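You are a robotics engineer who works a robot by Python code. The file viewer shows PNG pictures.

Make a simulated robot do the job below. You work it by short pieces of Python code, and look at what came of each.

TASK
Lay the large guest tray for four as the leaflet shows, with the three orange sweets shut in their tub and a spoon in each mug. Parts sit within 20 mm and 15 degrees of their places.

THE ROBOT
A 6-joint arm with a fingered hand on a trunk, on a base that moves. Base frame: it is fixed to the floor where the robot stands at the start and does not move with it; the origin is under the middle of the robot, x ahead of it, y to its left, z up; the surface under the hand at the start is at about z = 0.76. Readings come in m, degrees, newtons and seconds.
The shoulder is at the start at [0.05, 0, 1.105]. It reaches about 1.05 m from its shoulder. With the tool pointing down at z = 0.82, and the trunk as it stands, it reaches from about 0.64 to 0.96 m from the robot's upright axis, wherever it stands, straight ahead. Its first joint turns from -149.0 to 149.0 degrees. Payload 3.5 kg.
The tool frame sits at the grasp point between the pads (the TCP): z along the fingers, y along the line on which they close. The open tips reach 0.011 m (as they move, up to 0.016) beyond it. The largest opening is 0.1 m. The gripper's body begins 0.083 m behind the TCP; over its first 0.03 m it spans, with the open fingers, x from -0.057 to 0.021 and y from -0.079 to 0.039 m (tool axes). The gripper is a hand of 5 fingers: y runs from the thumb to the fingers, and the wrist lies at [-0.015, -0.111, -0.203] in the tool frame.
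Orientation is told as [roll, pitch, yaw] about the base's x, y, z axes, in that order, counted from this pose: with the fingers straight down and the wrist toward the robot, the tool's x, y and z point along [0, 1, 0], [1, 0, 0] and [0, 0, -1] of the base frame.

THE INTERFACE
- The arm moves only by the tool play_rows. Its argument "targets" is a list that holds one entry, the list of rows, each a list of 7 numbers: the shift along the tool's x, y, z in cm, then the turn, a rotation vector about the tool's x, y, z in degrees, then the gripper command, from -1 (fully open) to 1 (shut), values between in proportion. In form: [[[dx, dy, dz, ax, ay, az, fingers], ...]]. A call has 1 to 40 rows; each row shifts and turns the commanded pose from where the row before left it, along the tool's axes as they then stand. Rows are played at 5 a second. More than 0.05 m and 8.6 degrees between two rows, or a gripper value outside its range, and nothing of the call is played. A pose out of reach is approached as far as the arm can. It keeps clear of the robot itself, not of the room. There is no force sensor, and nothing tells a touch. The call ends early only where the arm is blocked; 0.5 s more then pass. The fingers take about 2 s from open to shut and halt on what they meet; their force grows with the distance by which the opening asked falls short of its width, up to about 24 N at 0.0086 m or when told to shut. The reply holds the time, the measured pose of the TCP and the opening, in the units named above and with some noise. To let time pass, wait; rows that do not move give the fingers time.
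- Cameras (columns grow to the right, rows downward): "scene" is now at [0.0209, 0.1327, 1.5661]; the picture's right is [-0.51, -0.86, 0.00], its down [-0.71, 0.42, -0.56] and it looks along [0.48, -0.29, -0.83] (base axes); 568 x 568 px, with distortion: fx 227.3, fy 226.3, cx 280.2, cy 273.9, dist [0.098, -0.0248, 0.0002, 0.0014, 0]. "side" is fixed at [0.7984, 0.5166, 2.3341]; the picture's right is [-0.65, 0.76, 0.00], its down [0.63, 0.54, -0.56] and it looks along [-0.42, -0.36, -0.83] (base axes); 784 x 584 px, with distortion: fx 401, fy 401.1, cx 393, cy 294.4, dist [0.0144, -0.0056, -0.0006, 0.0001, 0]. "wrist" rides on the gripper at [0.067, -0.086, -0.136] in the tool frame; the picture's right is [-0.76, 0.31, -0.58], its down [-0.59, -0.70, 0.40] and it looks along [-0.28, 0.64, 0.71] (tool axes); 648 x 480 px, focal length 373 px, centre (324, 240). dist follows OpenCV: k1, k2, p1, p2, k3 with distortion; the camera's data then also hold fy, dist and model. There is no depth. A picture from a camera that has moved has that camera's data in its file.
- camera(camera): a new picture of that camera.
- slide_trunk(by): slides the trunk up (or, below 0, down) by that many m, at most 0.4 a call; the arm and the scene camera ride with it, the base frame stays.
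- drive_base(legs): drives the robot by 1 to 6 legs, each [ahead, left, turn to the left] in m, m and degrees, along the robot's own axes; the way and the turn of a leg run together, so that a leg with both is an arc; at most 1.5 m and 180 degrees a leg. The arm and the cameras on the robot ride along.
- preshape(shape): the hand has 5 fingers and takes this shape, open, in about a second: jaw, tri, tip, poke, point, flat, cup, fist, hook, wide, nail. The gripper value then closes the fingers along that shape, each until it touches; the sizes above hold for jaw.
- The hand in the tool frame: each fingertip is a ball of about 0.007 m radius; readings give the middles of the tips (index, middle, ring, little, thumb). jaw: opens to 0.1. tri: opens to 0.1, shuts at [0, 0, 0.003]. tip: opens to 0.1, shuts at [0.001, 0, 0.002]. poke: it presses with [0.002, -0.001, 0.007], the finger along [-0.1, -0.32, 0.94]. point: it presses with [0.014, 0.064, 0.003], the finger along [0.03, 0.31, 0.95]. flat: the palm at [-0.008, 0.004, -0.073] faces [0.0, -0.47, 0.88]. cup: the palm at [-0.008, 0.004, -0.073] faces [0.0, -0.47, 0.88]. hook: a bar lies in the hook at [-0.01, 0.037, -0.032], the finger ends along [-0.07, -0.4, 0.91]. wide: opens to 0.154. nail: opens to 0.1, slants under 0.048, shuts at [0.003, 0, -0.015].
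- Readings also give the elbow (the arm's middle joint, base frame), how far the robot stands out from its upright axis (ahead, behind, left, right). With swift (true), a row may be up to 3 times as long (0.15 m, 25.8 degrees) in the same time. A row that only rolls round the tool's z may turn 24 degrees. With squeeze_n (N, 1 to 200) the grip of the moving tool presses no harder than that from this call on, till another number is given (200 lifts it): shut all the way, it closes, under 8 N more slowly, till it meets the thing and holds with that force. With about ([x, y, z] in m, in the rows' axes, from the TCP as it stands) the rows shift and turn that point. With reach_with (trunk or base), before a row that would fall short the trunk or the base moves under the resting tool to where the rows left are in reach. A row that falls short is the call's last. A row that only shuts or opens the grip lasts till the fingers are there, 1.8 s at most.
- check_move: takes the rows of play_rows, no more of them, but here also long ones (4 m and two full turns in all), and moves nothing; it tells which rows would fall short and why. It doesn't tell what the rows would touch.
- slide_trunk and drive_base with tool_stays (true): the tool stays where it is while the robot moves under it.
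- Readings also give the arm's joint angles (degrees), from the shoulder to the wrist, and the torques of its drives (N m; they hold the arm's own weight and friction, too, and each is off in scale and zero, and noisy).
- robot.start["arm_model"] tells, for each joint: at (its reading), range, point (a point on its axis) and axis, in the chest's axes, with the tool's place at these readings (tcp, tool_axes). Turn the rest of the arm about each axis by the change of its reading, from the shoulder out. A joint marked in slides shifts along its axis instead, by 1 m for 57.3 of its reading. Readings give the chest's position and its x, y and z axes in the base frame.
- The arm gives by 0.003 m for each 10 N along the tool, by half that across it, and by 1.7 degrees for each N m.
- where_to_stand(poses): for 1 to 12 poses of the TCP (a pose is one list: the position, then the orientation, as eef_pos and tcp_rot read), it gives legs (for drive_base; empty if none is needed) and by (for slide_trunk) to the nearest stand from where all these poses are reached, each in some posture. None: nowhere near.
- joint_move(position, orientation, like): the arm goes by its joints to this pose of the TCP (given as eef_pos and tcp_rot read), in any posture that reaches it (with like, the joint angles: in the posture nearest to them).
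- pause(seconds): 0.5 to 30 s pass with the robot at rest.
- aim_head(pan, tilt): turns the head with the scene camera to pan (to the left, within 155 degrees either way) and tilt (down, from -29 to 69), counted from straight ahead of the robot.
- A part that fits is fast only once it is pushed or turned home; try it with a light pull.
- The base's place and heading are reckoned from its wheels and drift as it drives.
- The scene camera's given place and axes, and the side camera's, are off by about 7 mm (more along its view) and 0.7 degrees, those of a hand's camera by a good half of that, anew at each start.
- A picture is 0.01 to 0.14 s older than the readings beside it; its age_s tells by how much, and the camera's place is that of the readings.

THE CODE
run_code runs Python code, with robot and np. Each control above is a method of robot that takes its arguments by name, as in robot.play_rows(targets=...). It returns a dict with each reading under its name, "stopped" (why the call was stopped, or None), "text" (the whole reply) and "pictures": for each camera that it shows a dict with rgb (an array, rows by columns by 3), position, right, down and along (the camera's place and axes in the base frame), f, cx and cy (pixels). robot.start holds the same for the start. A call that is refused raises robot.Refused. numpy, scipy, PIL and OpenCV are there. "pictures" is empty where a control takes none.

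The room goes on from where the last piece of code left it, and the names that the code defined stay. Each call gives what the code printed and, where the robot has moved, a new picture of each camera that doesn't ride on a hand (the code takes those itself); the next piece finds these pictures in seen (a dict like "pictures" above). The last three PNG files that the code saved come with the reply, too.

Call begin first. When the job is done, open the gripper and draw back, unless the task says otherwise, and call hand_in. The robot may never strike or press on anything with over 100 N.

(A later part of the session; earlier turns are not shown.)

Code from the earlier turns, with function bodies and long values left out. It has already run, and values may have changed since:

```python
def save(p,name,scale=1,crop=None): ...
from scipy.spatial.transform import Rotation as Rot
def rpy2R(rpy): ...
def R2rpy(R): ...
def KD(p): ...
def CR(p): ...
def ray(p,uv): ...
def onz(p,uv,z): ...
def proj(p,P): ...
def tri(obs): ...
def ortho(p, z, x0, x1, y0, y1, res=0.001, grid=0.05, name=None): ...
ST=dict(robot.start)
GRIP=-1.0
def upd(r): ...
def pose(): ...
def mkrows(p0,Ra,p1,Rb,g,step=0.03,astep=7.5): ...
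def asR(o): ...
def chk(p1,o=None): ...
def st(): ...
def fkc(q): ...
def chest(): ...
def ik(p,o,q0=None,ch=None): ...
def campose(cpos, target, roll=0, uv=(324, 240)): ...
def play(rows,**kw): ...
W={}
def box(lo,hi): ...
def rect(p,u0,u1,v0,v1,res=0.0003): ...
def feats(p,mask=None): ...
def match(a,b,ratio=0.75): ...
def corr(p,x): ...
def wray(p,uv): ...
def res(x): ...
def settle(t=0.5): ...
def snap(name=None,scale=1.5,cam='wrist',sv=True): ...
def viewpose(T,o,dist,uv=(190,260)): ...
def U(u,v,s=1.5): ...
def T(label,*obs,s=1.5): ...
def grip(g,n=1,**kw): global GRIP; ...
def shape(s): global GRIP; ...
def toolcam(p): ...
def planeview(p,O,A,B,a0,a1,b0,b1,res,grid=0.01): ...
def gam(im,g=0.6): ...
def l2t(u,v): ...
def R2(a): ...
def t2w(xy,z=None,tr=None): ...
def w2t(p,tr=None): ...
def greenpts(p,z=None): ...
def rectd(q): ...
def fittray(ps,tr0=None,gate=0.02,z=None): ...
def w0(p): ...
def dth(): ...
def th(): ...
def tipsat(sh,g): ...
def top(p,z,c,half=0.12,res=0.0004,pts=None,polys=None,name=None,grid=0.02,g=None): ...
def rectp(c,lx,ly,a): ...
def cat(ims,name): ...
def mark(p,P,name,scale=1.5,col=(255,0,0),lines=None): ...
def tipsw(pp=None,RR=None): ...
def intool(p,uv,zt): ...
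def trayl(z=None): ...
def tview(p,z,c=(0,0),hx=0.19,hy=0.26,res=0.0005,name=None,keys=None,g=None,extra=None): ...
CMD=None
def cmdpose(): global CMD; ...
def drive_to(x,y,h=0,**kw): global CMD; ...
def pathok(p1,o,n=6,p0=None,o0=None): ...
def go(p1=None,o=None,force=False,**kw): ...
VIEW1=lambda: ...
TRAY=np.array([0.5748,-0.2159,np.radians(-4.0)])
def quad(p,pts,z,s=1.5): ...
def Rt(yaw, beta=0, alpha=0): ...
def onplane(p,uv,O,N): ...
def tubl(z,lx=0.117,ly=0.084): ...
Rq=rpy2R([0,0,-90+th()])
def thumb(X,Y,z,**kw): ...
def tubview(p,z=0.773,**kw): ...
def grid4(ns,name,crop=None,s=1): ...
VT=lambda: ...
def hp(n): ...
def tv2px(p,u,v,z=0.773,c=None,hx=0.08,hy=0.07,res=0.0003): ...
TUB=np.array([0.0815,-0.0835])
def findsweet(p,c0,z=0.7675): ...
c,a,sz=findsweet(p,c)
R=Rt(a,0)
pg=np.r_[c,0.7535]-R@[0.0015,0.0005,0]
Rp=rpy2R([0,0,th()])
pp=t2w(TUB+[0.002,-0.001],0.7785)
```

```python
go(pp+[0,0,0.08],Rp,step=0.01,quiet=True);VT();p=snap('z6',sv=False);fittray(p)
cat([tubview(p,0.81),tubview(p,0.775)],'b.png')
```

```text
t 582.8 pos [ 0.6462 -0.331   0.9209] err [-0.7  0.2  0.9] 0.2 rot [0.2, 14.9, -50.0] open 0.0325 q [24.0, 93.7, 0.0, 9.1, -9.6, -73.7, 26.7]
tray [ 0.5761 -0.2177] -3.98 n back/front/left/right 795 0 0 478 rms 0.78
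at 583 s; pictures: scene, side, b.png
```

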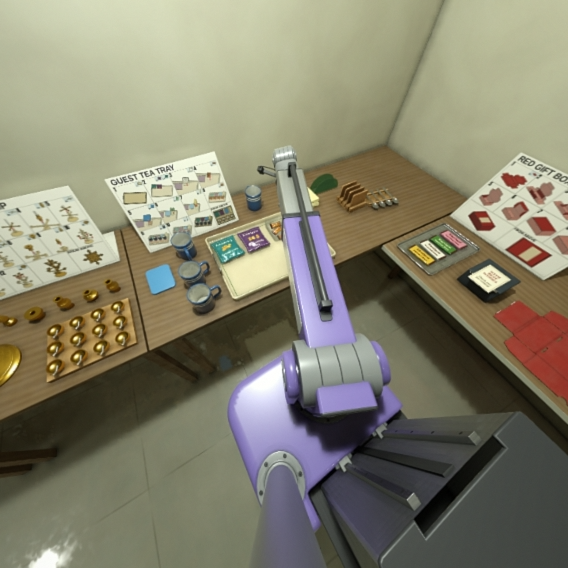

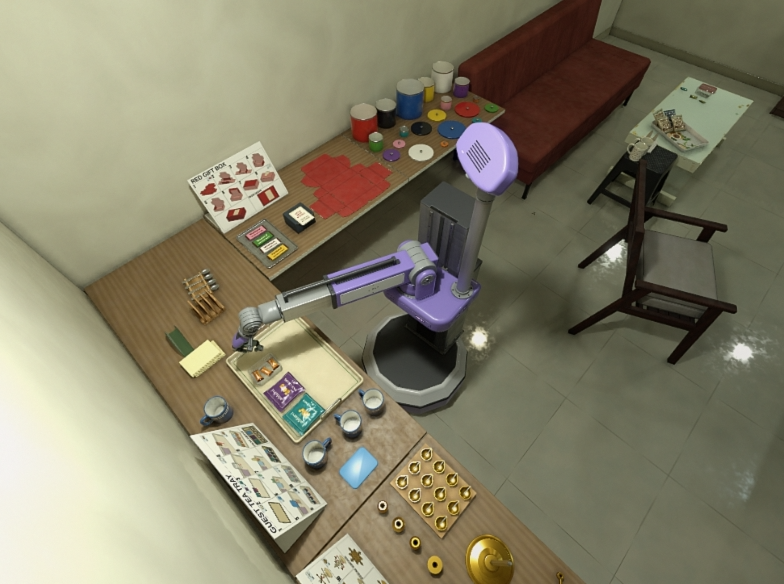

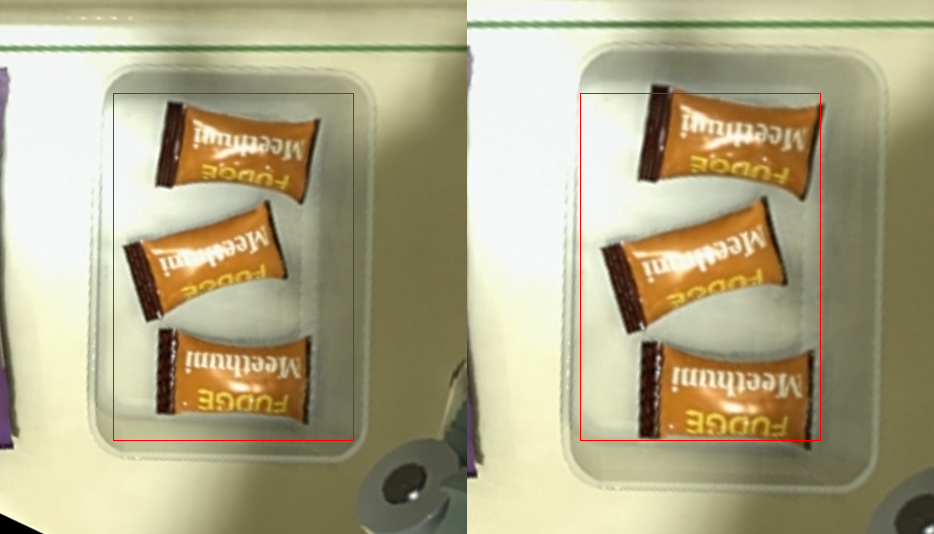

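```python
shape('jaw');grip(-0.75);grip(-0.75)
thumb(-0.033,0.0275,0.87);thumb(-0.033,0.0275,0.80,step=0.015,quiet=True);thumb(-0.033,0.0275,0.779,step=0.004,quiet=True);snap('x0',sv=False)
thumb(-0.0245,0.0255,0.7785,step=0.003,quiet=True);snap('x1',sv=False)
thumb(-0.0175,0.023,0.7785,step=0.003,quiet=True);snap('x2',sv=False)
thumb(-0.026,0.026,0.7805,step=0.003,quiet=True);snap('x3',sv=False)
grid4(['x0','x1','x2','x3'],'a.png',(120,230,480,480),1.4)
thumb(-0.026,0.026,0.87,step=0.015,quiet=True);VT();p=snap('z7',sv=False)
cat([tubview(p,0.81),tubview(p,0.775)],'b.png')
```

```text
t 588.9 pos [ 0.6154 -0.3268  0.8728] err [-0.3  0.1 -0.2] 0.1 rot [0.0, 0.1, -94.0] open 0.0887 q [16.5, 87.4, 0.0, 7.8, -36.5, -80.1, 81.1]
t 602.2 pos [ 0.6481 -0.3325  0.9211] err [ 1.2 -1.3  1.1] 0.3 rot [-0.2, 14.8, -50.2] open 0.0877 q [23.9, 93.7, 0.0, 9.2, -10.0, -73.8, 26.8]
at 602 s; pictures: scene, side, a.png, b.png
```

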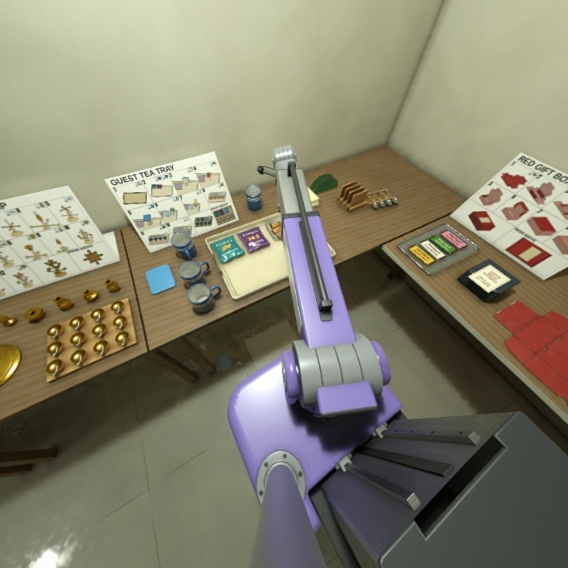

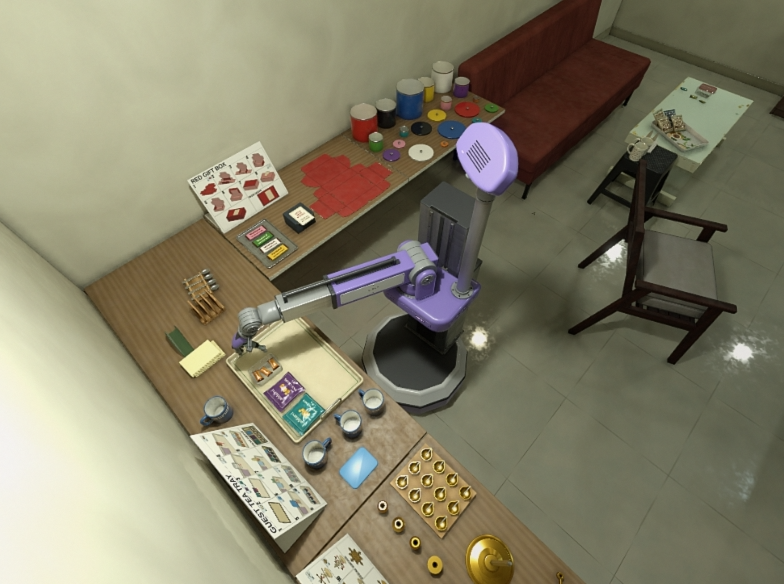

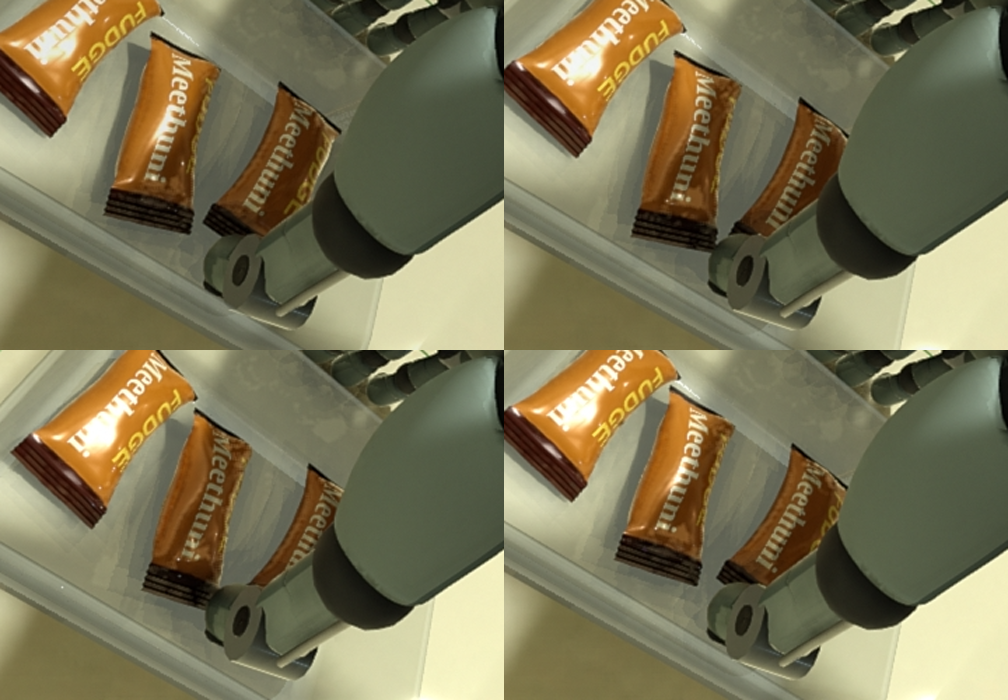

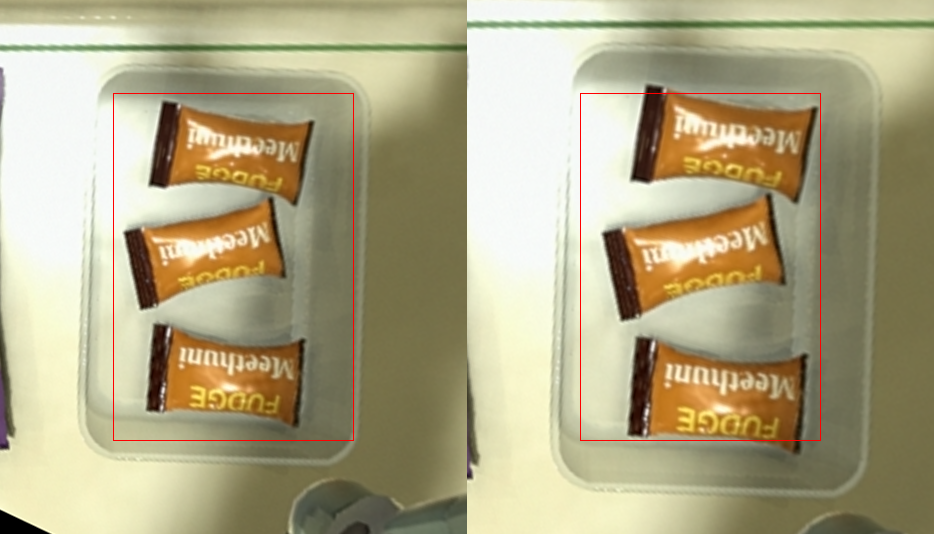

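```python
thumb(0.0225,-0.012,0.87,quiet=True);thumb(0.0225,-0.012,0.80,step=0.015,quiet=True);thumb(0.0225,-0.012,0.788,step=0.004,fb=0);snap('x0',sv=False)
thumb(0.019,-0.012,0.7855,step=0.002,fb=0);snap('x1',sv=False)
thumb(0.0145,-0.012,0.784,step=0.002,fb=0);snap('x2',sv=False)
thumb(0.019,-0.012,0.795,step=0.004,quiet=True);snap('x3',sv=False)
grid4(['x0','x1','x2','x3'],'a.png',(150,280,450,480),1.7)
thumb(0.019,-0.012,0.87,step=0.015,quiet=True);VT();p=snap('z8',sv=False)
cat([tubview(p,0.81),tubview(p,0.775)],'b.png')
```

```text
t 608.5 pos [ 0.6676 -0.37    0.7912] err [-0.7  0.2  0.2] 0.1 rot [0.0, -0.1, -93.9] open 0.0876 q [18.6, 80.8, 0.0, 11.9, -37.4, -73.5, 83.5]
t 609.9 pos [ 0.6628 -0.3693  0.7875] err [-2.   0.5 -1. ] 0.2 rot [0.0, -0.2, -93.9] open 0.0876 q [18.7, 80.5, 0.0, 11.7, -37.5, -73.2, 83.6]
t 611.3 pos [ 0.6602 -0.3694  0.7885] err [-0.1  0.   1.5] 0.2 rot [0.0, -0.2, -93.9] open 0.0876 q [18.8, 80.4, 0.0, 11.5, -37.5, -73.1, 83.6]
t 617.2 pos [ 0.644  -0.3307  0.9204] err [-2.9  0.5  0.4] 0.2 rot [0.1, 15.0, -49.8] open 0.0877 q [24.0, 93.7, 0.0, 9.1, -9.7, -73.9, 26.5]
at 617 s; pictures: scene, side, a.png, b.png
```

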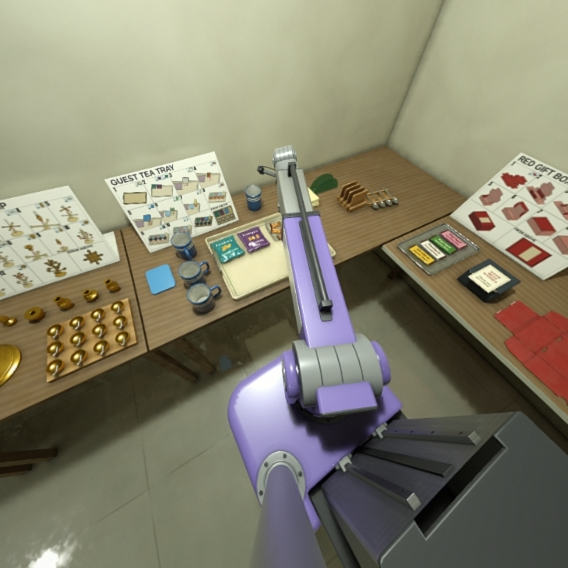

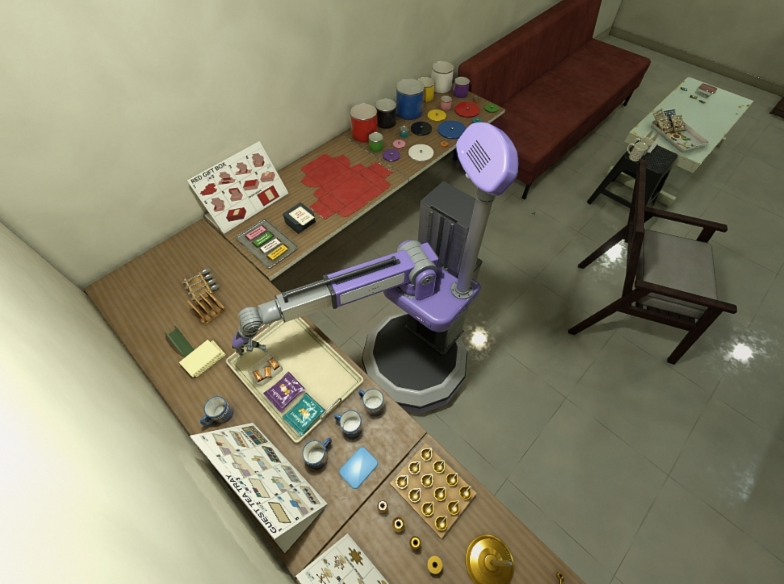

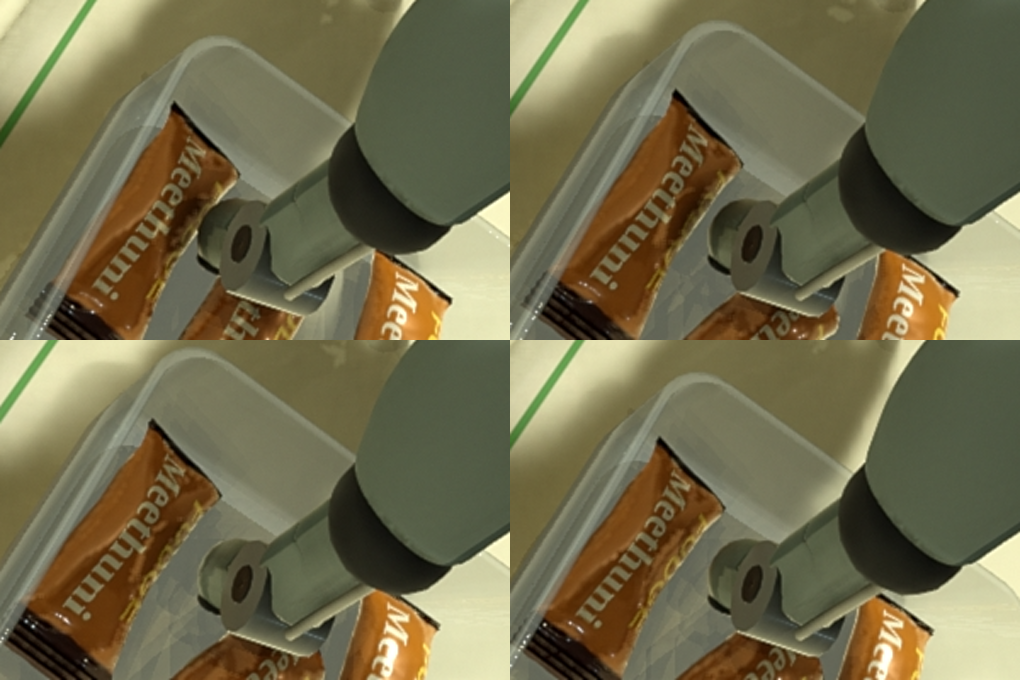

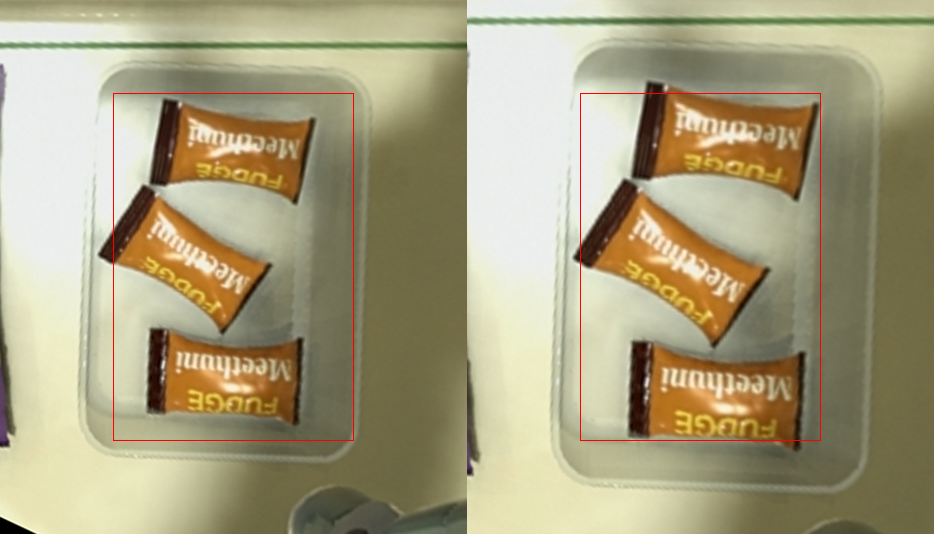

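```python
thumb(-0.0145,0.026,0.87,quiet=True);thumb(-0.0145,0.026,0.80,step=0.015,quiet=True);thumb(-0.0145,0.026,0.779,step=0.003,fb=0);snap('x0',sv=False)
thumb(-0.0145,0.017,0.779,step=0.002,fb=0);snap('x1',sv=False)
thumb(-0.0145,0.009,0.779,step=0.002,fb=0);snap('x2',sv=False)
cat([tubview(W[n],0.775) for n in('x0','x1','x2')],'b.png')
```

```text
t 624.1 pos [ 0.6347 -0.3294  0.7823] err [0.7 0.1 0.3] 0.2 rot [0.1, 0.1, -94.1] open 0.0877 q [16.2, 79.4, 0.0, 9.6, -37.6, -73.8, 86.5]
t 626.0 pos [ 0.634  -0.3386  0.7819] err [ 0.6 -0.1 -0.1] 0.2 rot [0.1, 0.1, -94.1] open 0.0877 q [17.0, 79.4, 0.0, 9.7, -37.5, -73.3, 85.8]
t 627.7 pos [ 0.634  -0.346   0.7829] err [1.2 0.5 0.9] 0.2 rot [0.1, 0.1, -94.1] open 0.0877 q [17.7, 79.5, 0.0, 9.8, -37.5, -73.0, 85.3]
at 628 s; pictures: scene, side, b.png
```

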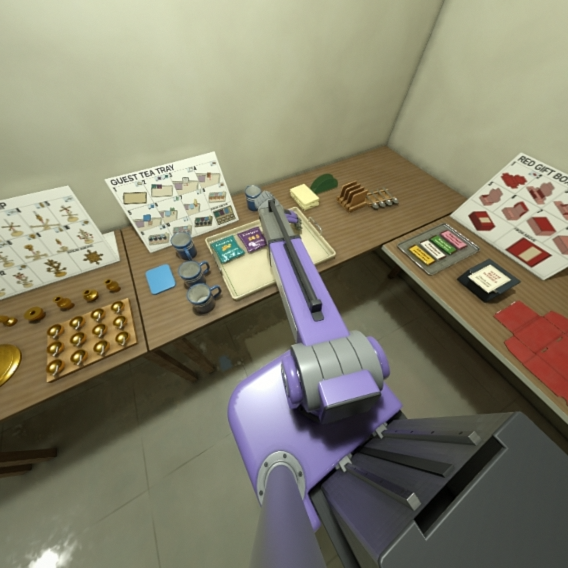

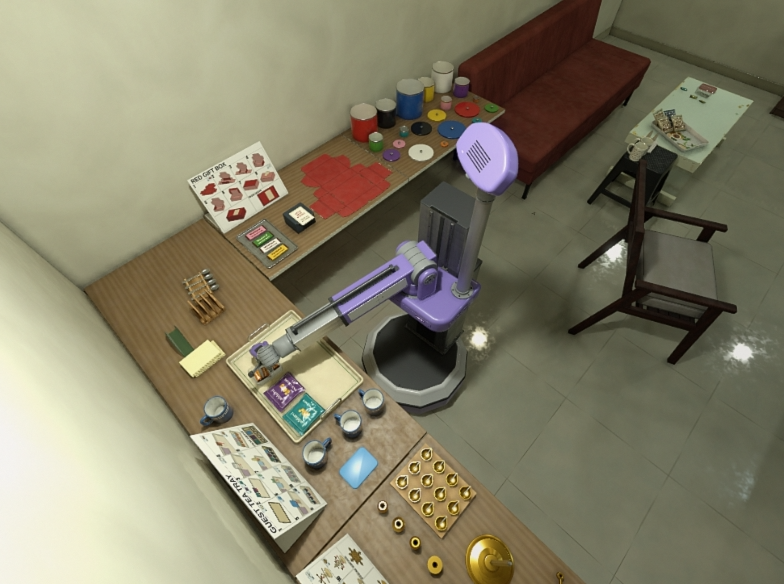

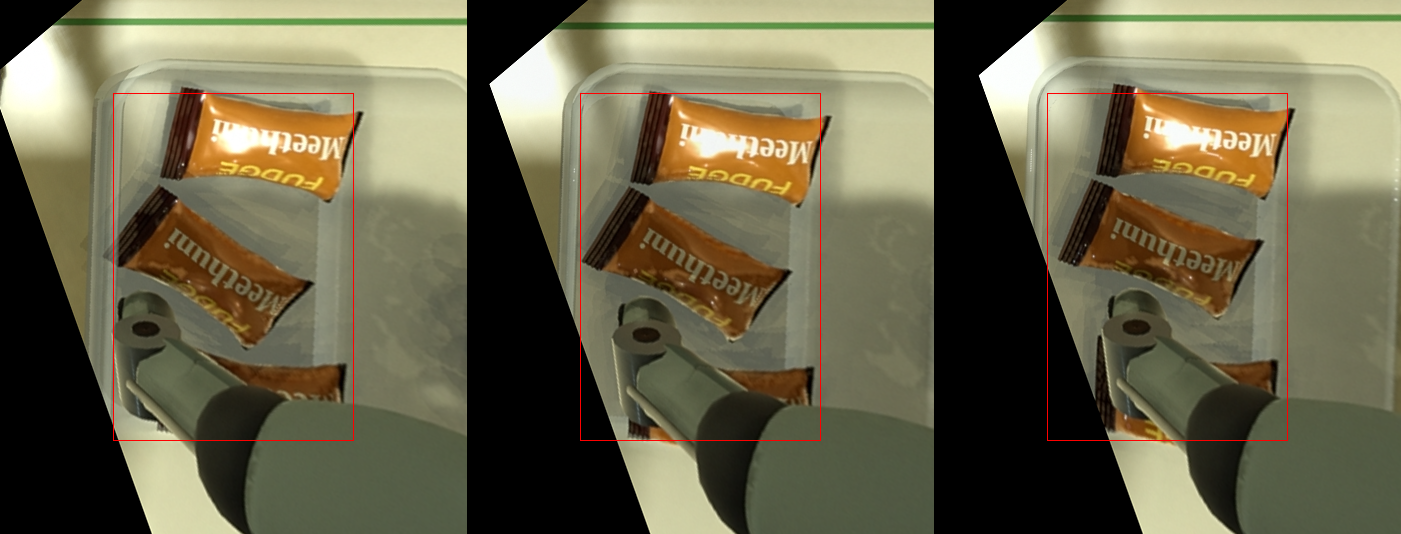

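```python
thumb(-0.0145,0.001,0.779,step=0.002,fb=0);snap('x0',sv=False)
thumb(-0.0145,-0.007,0.779,step=0.002,fb=0);snap('x1',sv=False)
cat([tubview(W[n],0.775) for n in('x0','x1')],'b.png')
```

```text
t 629.5 pos [ 0.6338 -0.3538  0.7818] err [ 1.5  0.6 -0.2] 0.2 rot [0.1, 0.1, -94.1] open 0.0877 q [18.4, 79.5, 0.0, 9.9, -37.5, -72.6, 84.7]
t 631.3 pos [ 0.6323 -0.3624  0.7809] err [ 0.6  0.  -1.1] 0.2 rot [0.1, 0.1, -94.1] open 0.0877 q [19.1, 79.5, 0.0, 10.0, -37.4, -72.2, 84.1]
at 631 s; pictures: scene, side, b.png
```

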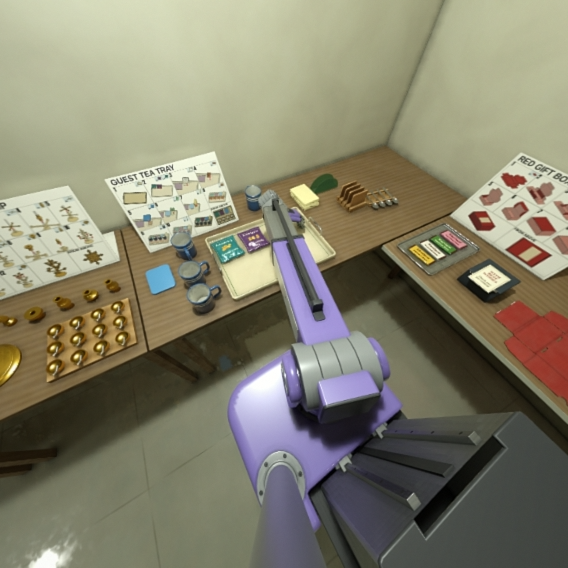

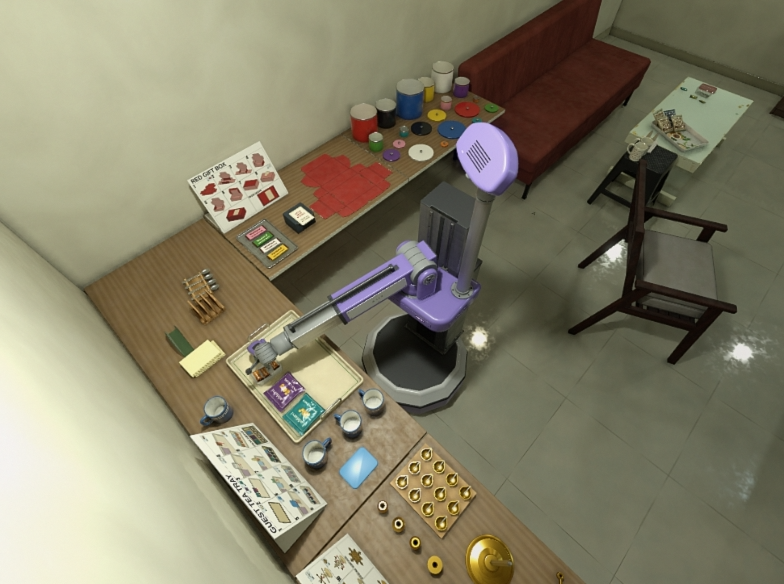

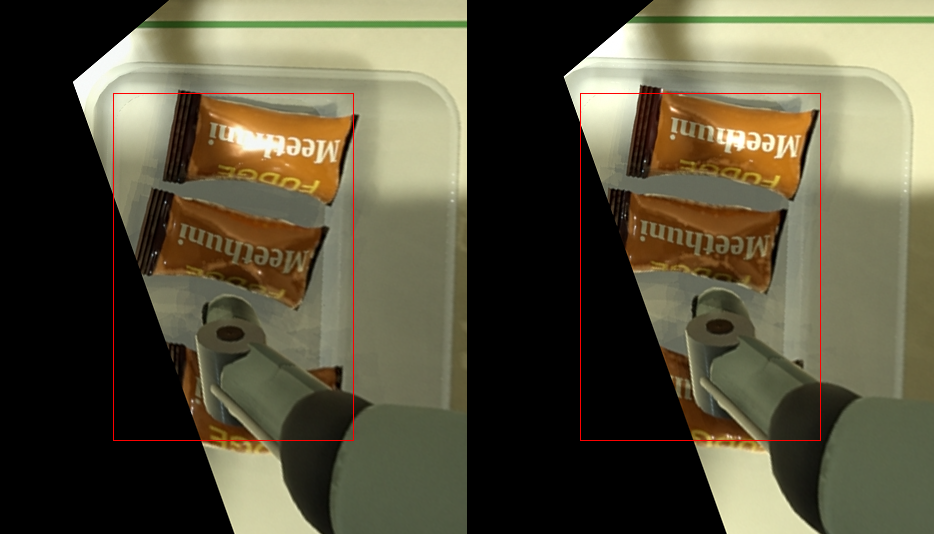

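```python
thumb(-0.0155,-0.004,0.781,step=0.002,quiet=True);thumb(-0.0155,-0.004,0.80,step=0.004,quiet=True);thumb(-0.0155,-0.004,0.87,step=0.02,quiet=True)
go(t2w([0.13,-0.11],0.87),[0,25,-70]);snap('q0',sv=False)
VT();p=snap('q1',sv=False)
go(t2w([0.06,-0.12],0.86),[0,0,-10]);snap('q2',sv=False)
cat([tubview(W[n],0.775) for n in('q0','q1','q2')],'b.png')
for n in('q0','q1','q2'): print(w2t(W[n]['position'])-TUB,W[n]['position'][2])
```

```text
t 634.5 pos [ 0.6338 -0.3601  0.8022] err [ 2.9 -0.7 -0.8] 0.2 rot [0.1, 0.1, -94.1] open 0.0877 q [18.8, 81.4, 0.0, 9.8, -37.1, -73.9, 83.1]
t 638.3 pos [ 0.6968 -0.3346  0.8699] err [-0.   0.1 -0.1] 0.4 rot [-0.2, 24.9, -69.8] open 0.0877 q [23.3, 89.7, 0.0, 13.8, -8.8, -81.5, 46.5]
t 639.9 pos [ 0.6475 -0.3322  0.9199] err [ 0.6 -1.  -0.1] 0.1 rot [0.0, 14.9, -50.1] open 0.0877 q [24.0, 93.6, 0.0, 9.1, -9.7, -73.7, 26.8]
t 642.1 pos [ 0.6258 -0.3391  0.8609] err [-0.5  0.7  0.9] 0.2 rot [-0.1, 0.2, -10.0] open 0.0877 q [30.7, 86.0, 0.0, 5.7, 16.0, -52.1, -27.3]
[0.1011 0.0246] 1.0316840796271167
[0.0101 0.059 ] 1.0754534653871495
[-0.1067  0.0421] 0.9969784776698059
at 642 s; pictures: scene, side, b.png
```

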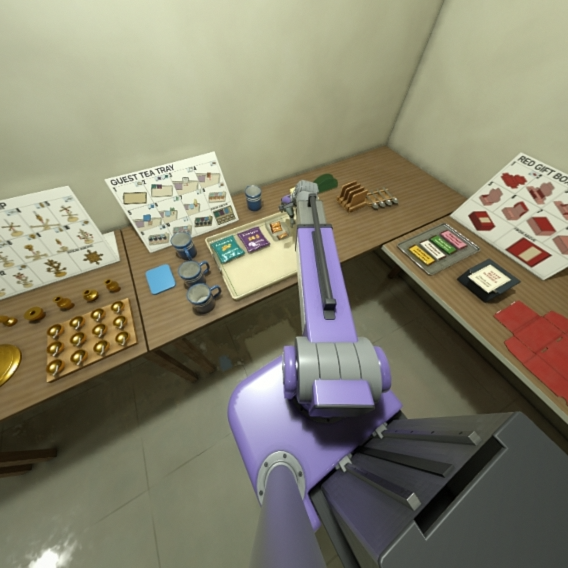

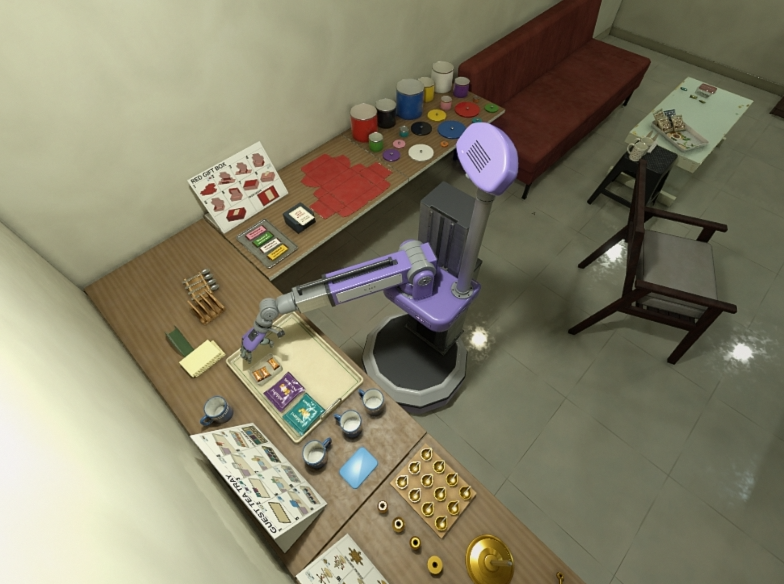

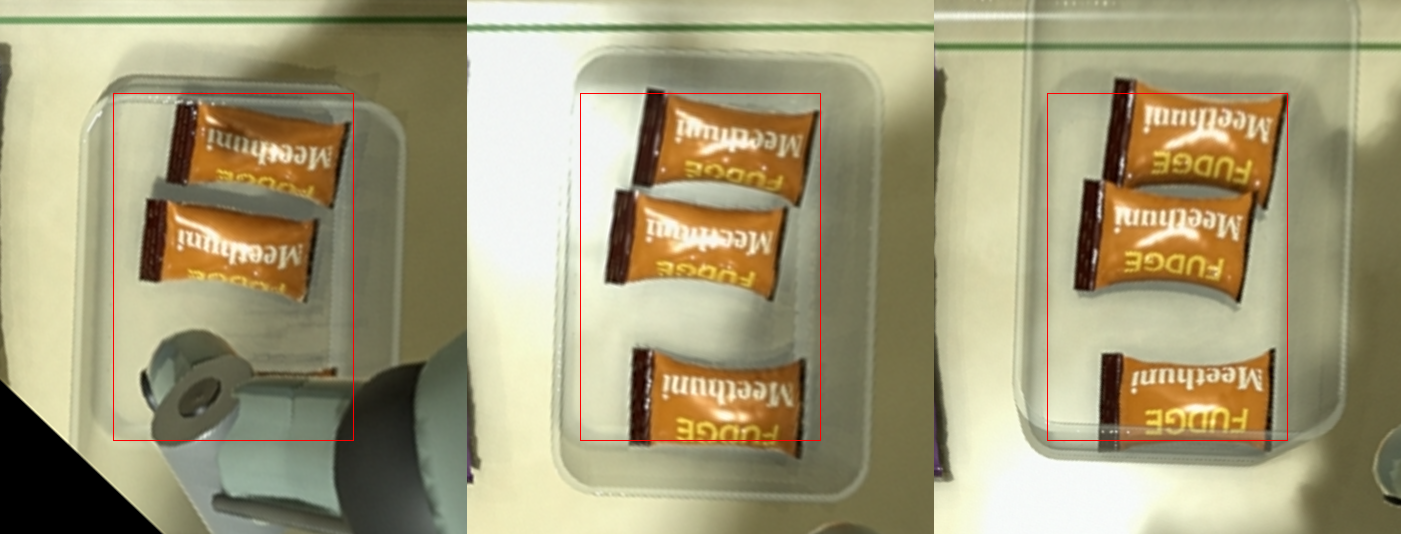

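```python
go(t2w([0.08,-0.12],0.88),Rq,quiet=True)
for k,(X,Y) in enumerate([(0.0425,-0.008),(0.0145,0.0)]):
    thumb(X,Y,0.83,quiet=True);thumb(X,Y,0.797,step=0.008,quiet=True);snap('x%d'%(2*k),sv=False)
    thumb(X,Y,0.7895,step=0.0015,fb=0);snap('x%d'%(2*k+1),sv=False)
    thumb(X,Y,0.80,step=0.002,quiet=True);thumb(X,Y,0.83,step=0.015,quiet=True)
grid4(['x0','x1','x2','x3'],'a.png',(150,280,450,480),1.7)
def three():
    go(t2w([0.1,-0.11],0.88),[0,5,-85],quiet=True)
    go(t2w([0.13,-0.11],0.87),[0,25,-70],quiet=True);snap('q0',sv=False)
    VT();p=snap('q1',sv=False)
    go(t2w([0.06,-0.12],0.86),[0,0,-10],quiet=True);snap('q2',sv=False)
    cat([tubview(W[n],0.775) for n in('q0','q1','q2')],'b.png')
three()
```

```text
t 650.9 pos [ 0.6882 -0.3658  0.7932] err [-0.3  1.6  0.7] 0.6 rot [-0.1, 0.5, -94.3] open 0.0878 q [18.0, 81.3, 0.0, 13.0, -36.6, -74.7, 83.8]
t 654.4 pos [ 0.6911 -0.3657  0.8319] err [ 2.6  2.  -1.1] 0.3 rot [-0.1, 0.1, -94.3] open 0.0881 q [17.8, 84.4, 0.0, 12.7, -36.6, -77.2, 82.1]
t 659.6 pos [ 0.6601 -0.356   0.7936] err [-1.   1.4  1.1] 0.4 rot [0.2, 0.3, -94.0] open 0.0875 q [17.9, 80.9, 0.0, 11.2, -37.0, -74.0, 83.9]
t 667.9 pos [ 0.6482 -0.3303  0.9183] err [ 1.3  0.9 -1.7] 0.5 rot [-0.4, 15.3, -50.3] open 0.0876 q [23.7, 93.5, 0.0, 9.2, -10.0, -74.0, 26.9]
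at 670 s; pictures: scene, side, a.png, b.png
```

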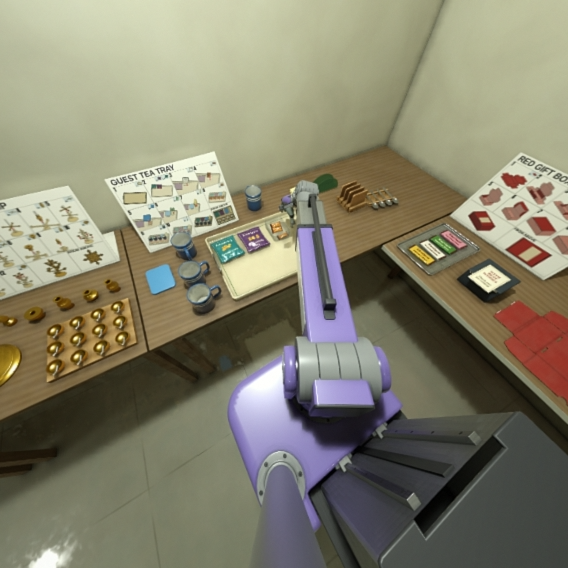

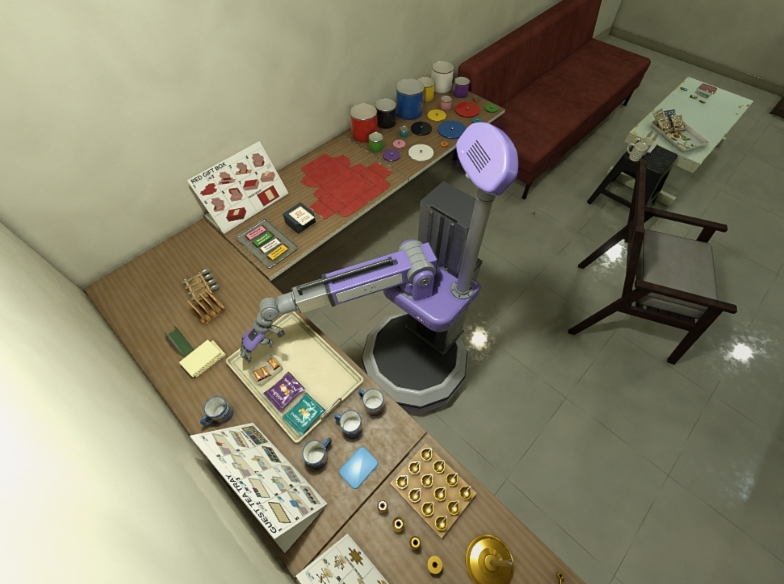

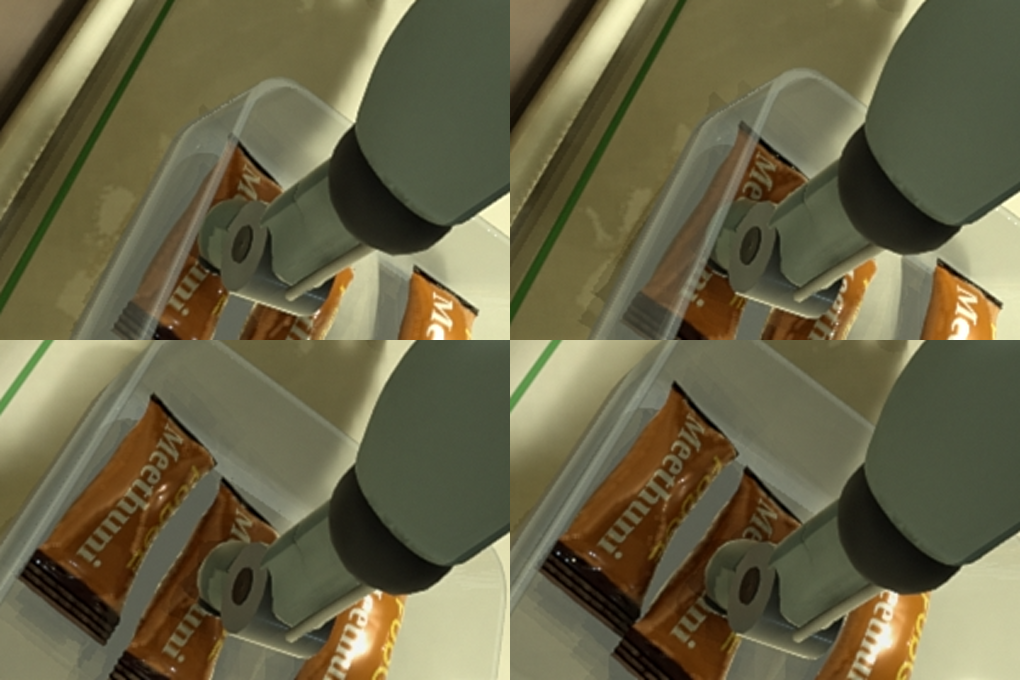

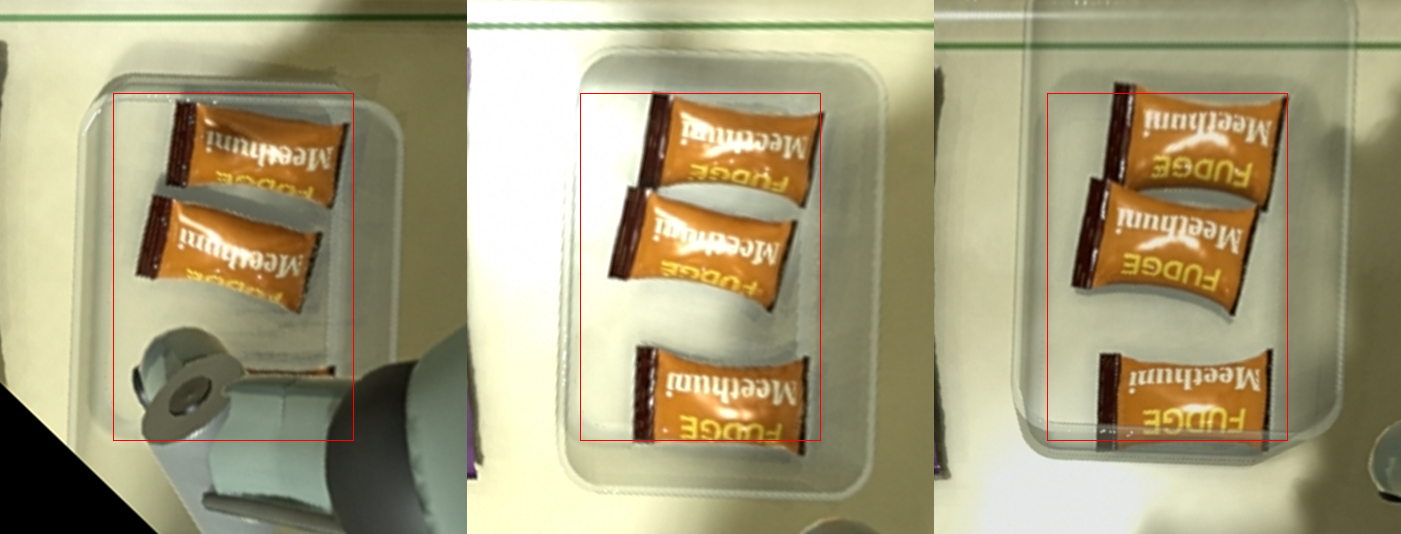

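```python
go(t2w([0.08,-0.12],0.88),Rq,quiet=True)
for k,(X,Y) in enumerate([(0.0465,-0.008),(0.017,0.001)]):
    thumb(X,Y,0.83,quiet=True);thumb(X,Y,0.795,step=0.008,quiet=True);snap('x%d'%(2*k),sv=False)
    thumb(X,Y,0.788,step=0.0012,fb=0);snap('x%d'%(2*k+1),sv=False)
    thumb(X,Y,0.795,step=0.001,quiet=True);thumb(X,Y,0.83,step=0.015,quiet=True)
grid4(['x0','x1','x2','x3'],'a.png',(150,280,450,480),1.7)
three()
```

```text
t 678.8 pos [ 0.6917 -0.3685  0.794 ] err [-0.8 -0.9  3. ] 0.5 rot [-0.1, 0.5, -94.1] open 0.0889 q [18.0, 81.4, 0.0, 13.2, -36.7, -74.5, 83.5]
t 689.2 pos [ 0.6643 -0.3566  0.7944] err [ 0.6 -0.5  3.4] 0.5 rot [0.3, 0.4, -94.1] open 0.0874 q [17.9, 80.9, 0.0, 11.5, -36.7, -73.9, 84.1]
t 698.0 pos [ 0.6487 -0.3305  0.9206] err [1.8 0.7 0.6] 0.2 rot [-0.1, 15.1, -50.2] open 0.0886 q [23.8, 93.7, 0.0, 9.3, -9.7, -74.2, 26.9]
at 700 s; pictures: scene, side, a.png, b.png
```

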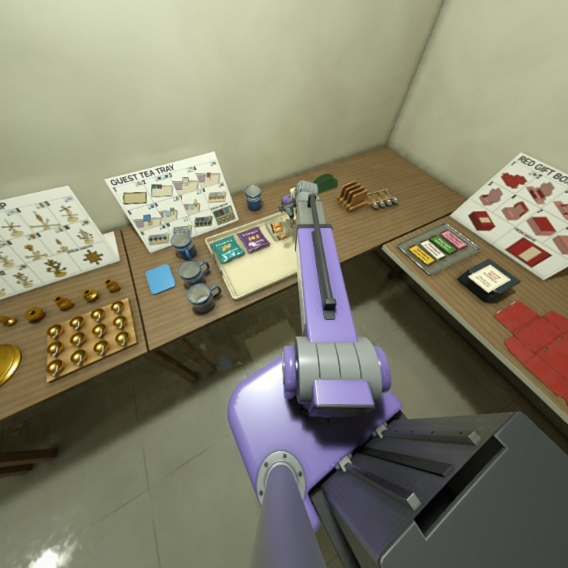

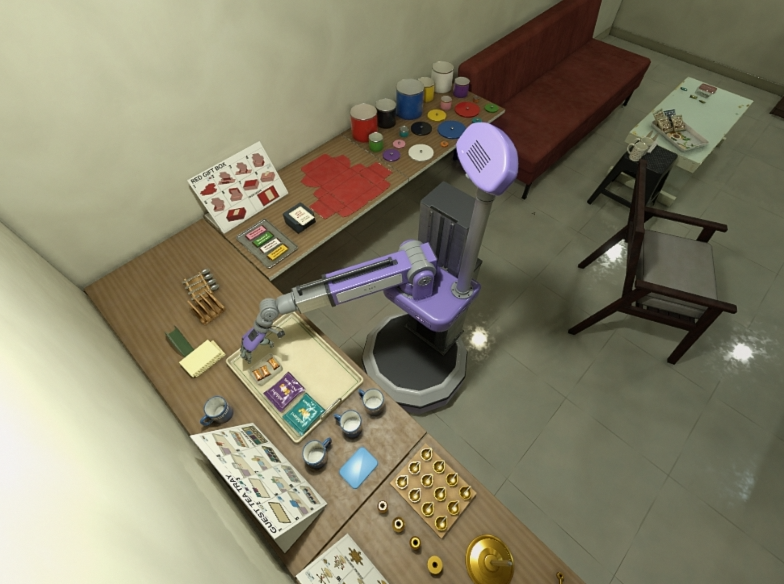

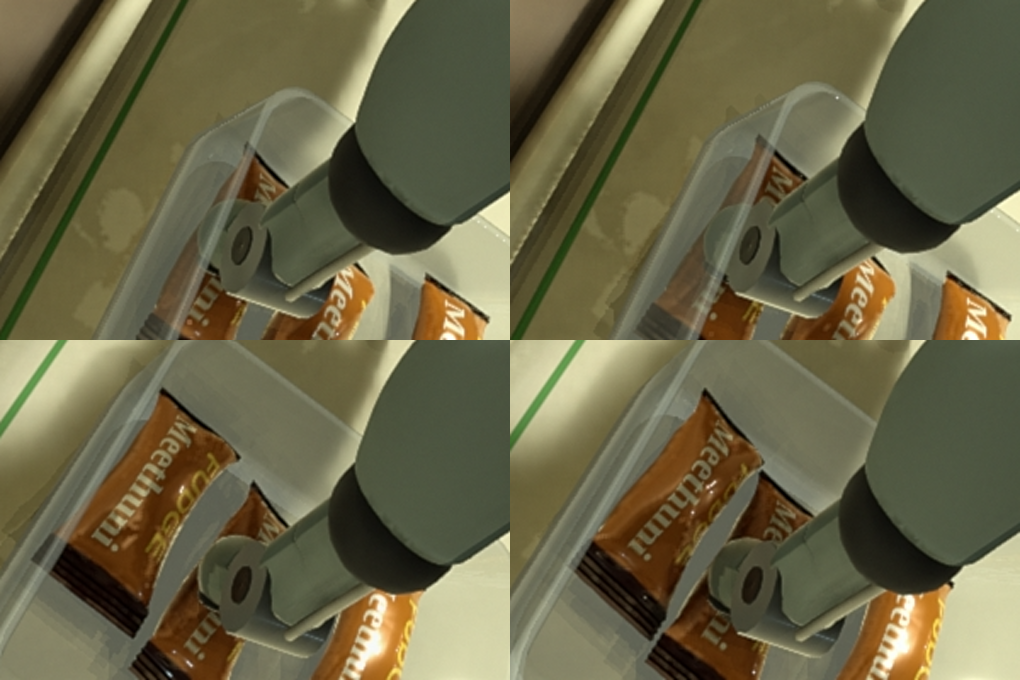

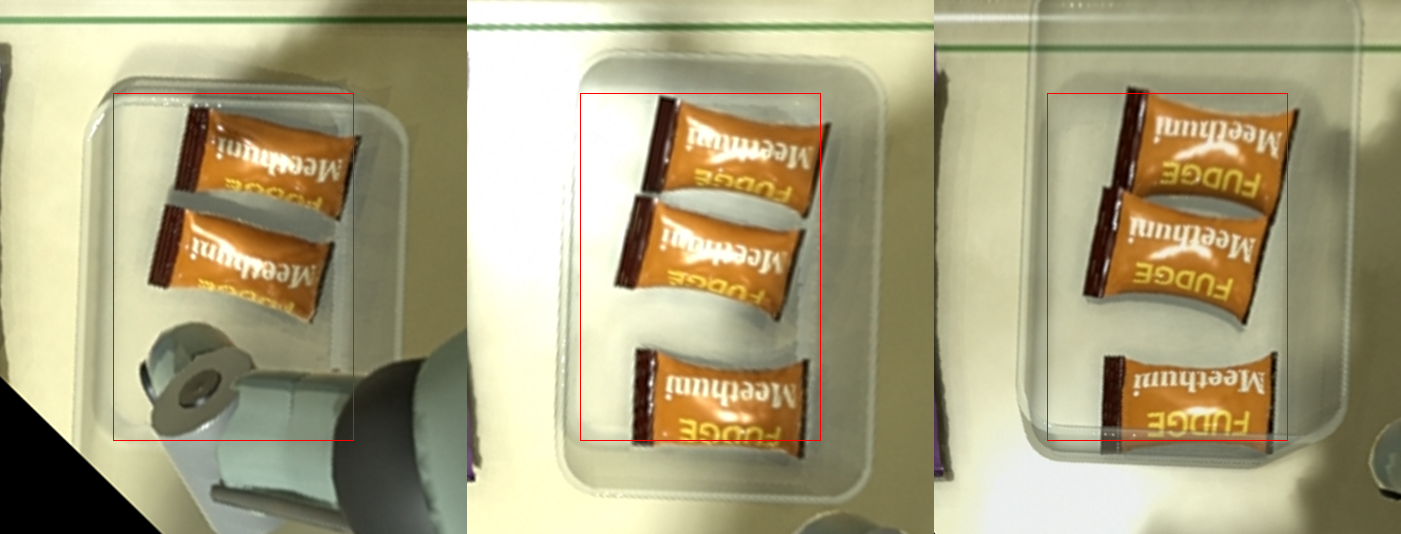

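```python
def thumbR(X,Y,z,dyaw=0,**kw):
    f=np.array(ST['fingertips'])[4]; f=np.array([0,f[1],0.003]);R_=rpy2R([0,0,-90+th()+dyaw])
    return go(t2w(TUB+[X,Y],z)-R_@f,R_,**kw)
def rel(d,dyaw=0,about=None,n=4):
    # small world shift d and yaw about a tool point, without feedback from the readings
    global CMD
    p0,Ra=cmdpose();ab=np.zeros(3) if about is None else np.array(about);rows=[];p,R_=p0,Ra
    for i in range(1,n+1):
        Rn=Rot.from_euler('z',dyaw*i/n,degrees=True).as_matrix()@Ra;pn=p0+Ra@ab+np.array(d)*i/n-Rn@ab
        rows+=mkrows(p,R_,pn,Rn,GRIP,1,100);p,R_=pn,Rn
    r=play(rows);settle();CMD=(p,R_);return r
def tdir(X,Y,z=0): return np.r_[R2(TRAY[2])@[X,Y],z]
go(t2w([0.08,-0.12],0.88),Rq,quiet=True)
X,Y=0.005,-0.003
thumbR(X,Y,0.83,-6,quiet=True);thumbR(X,Y,0.795,-6,step=0.008,quiet=True)
thumbR(X,Y,0.7895,-6,step=0.0012,fb=0);snap('x0',sv=False)
rel([0,0,0],12,about=[0,-0.052,0.003],n=8);snap('x1',sv=False)
rel(tdir(0.0045,0),n=6);snap('x2',sv=False)
rel([0,0,0.008],n=6);snap('x3',sv=False)
grid4(['x0','x1','x2','x3'],'a.png',(150,280,450,480),1.7)
rel([0,0,0.05]);three()
```

```text
t 709.3 pos [ 0.6461 -0.3583  0.7936] err [-0.2 -0.2  1.1] 0.6 rot [0.4, 0.4, -99.7] open 0.0873 q [18.1, 80.8, 0.0, 11.1, -37.1, -77.1, 88.6]
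t 722.2 pos [ 0.6482 -0.3324  0.9194] err [ 1.3 -1.2 -0.6] 0.2 rot [0.0, 14.8, -50.0] open 0.0879 q [23.9, 93.6, 0.0, 9.1, -9.8, -73.5, 26.7]
at 725 s; pictures: scene, side, a.png, b.png
```

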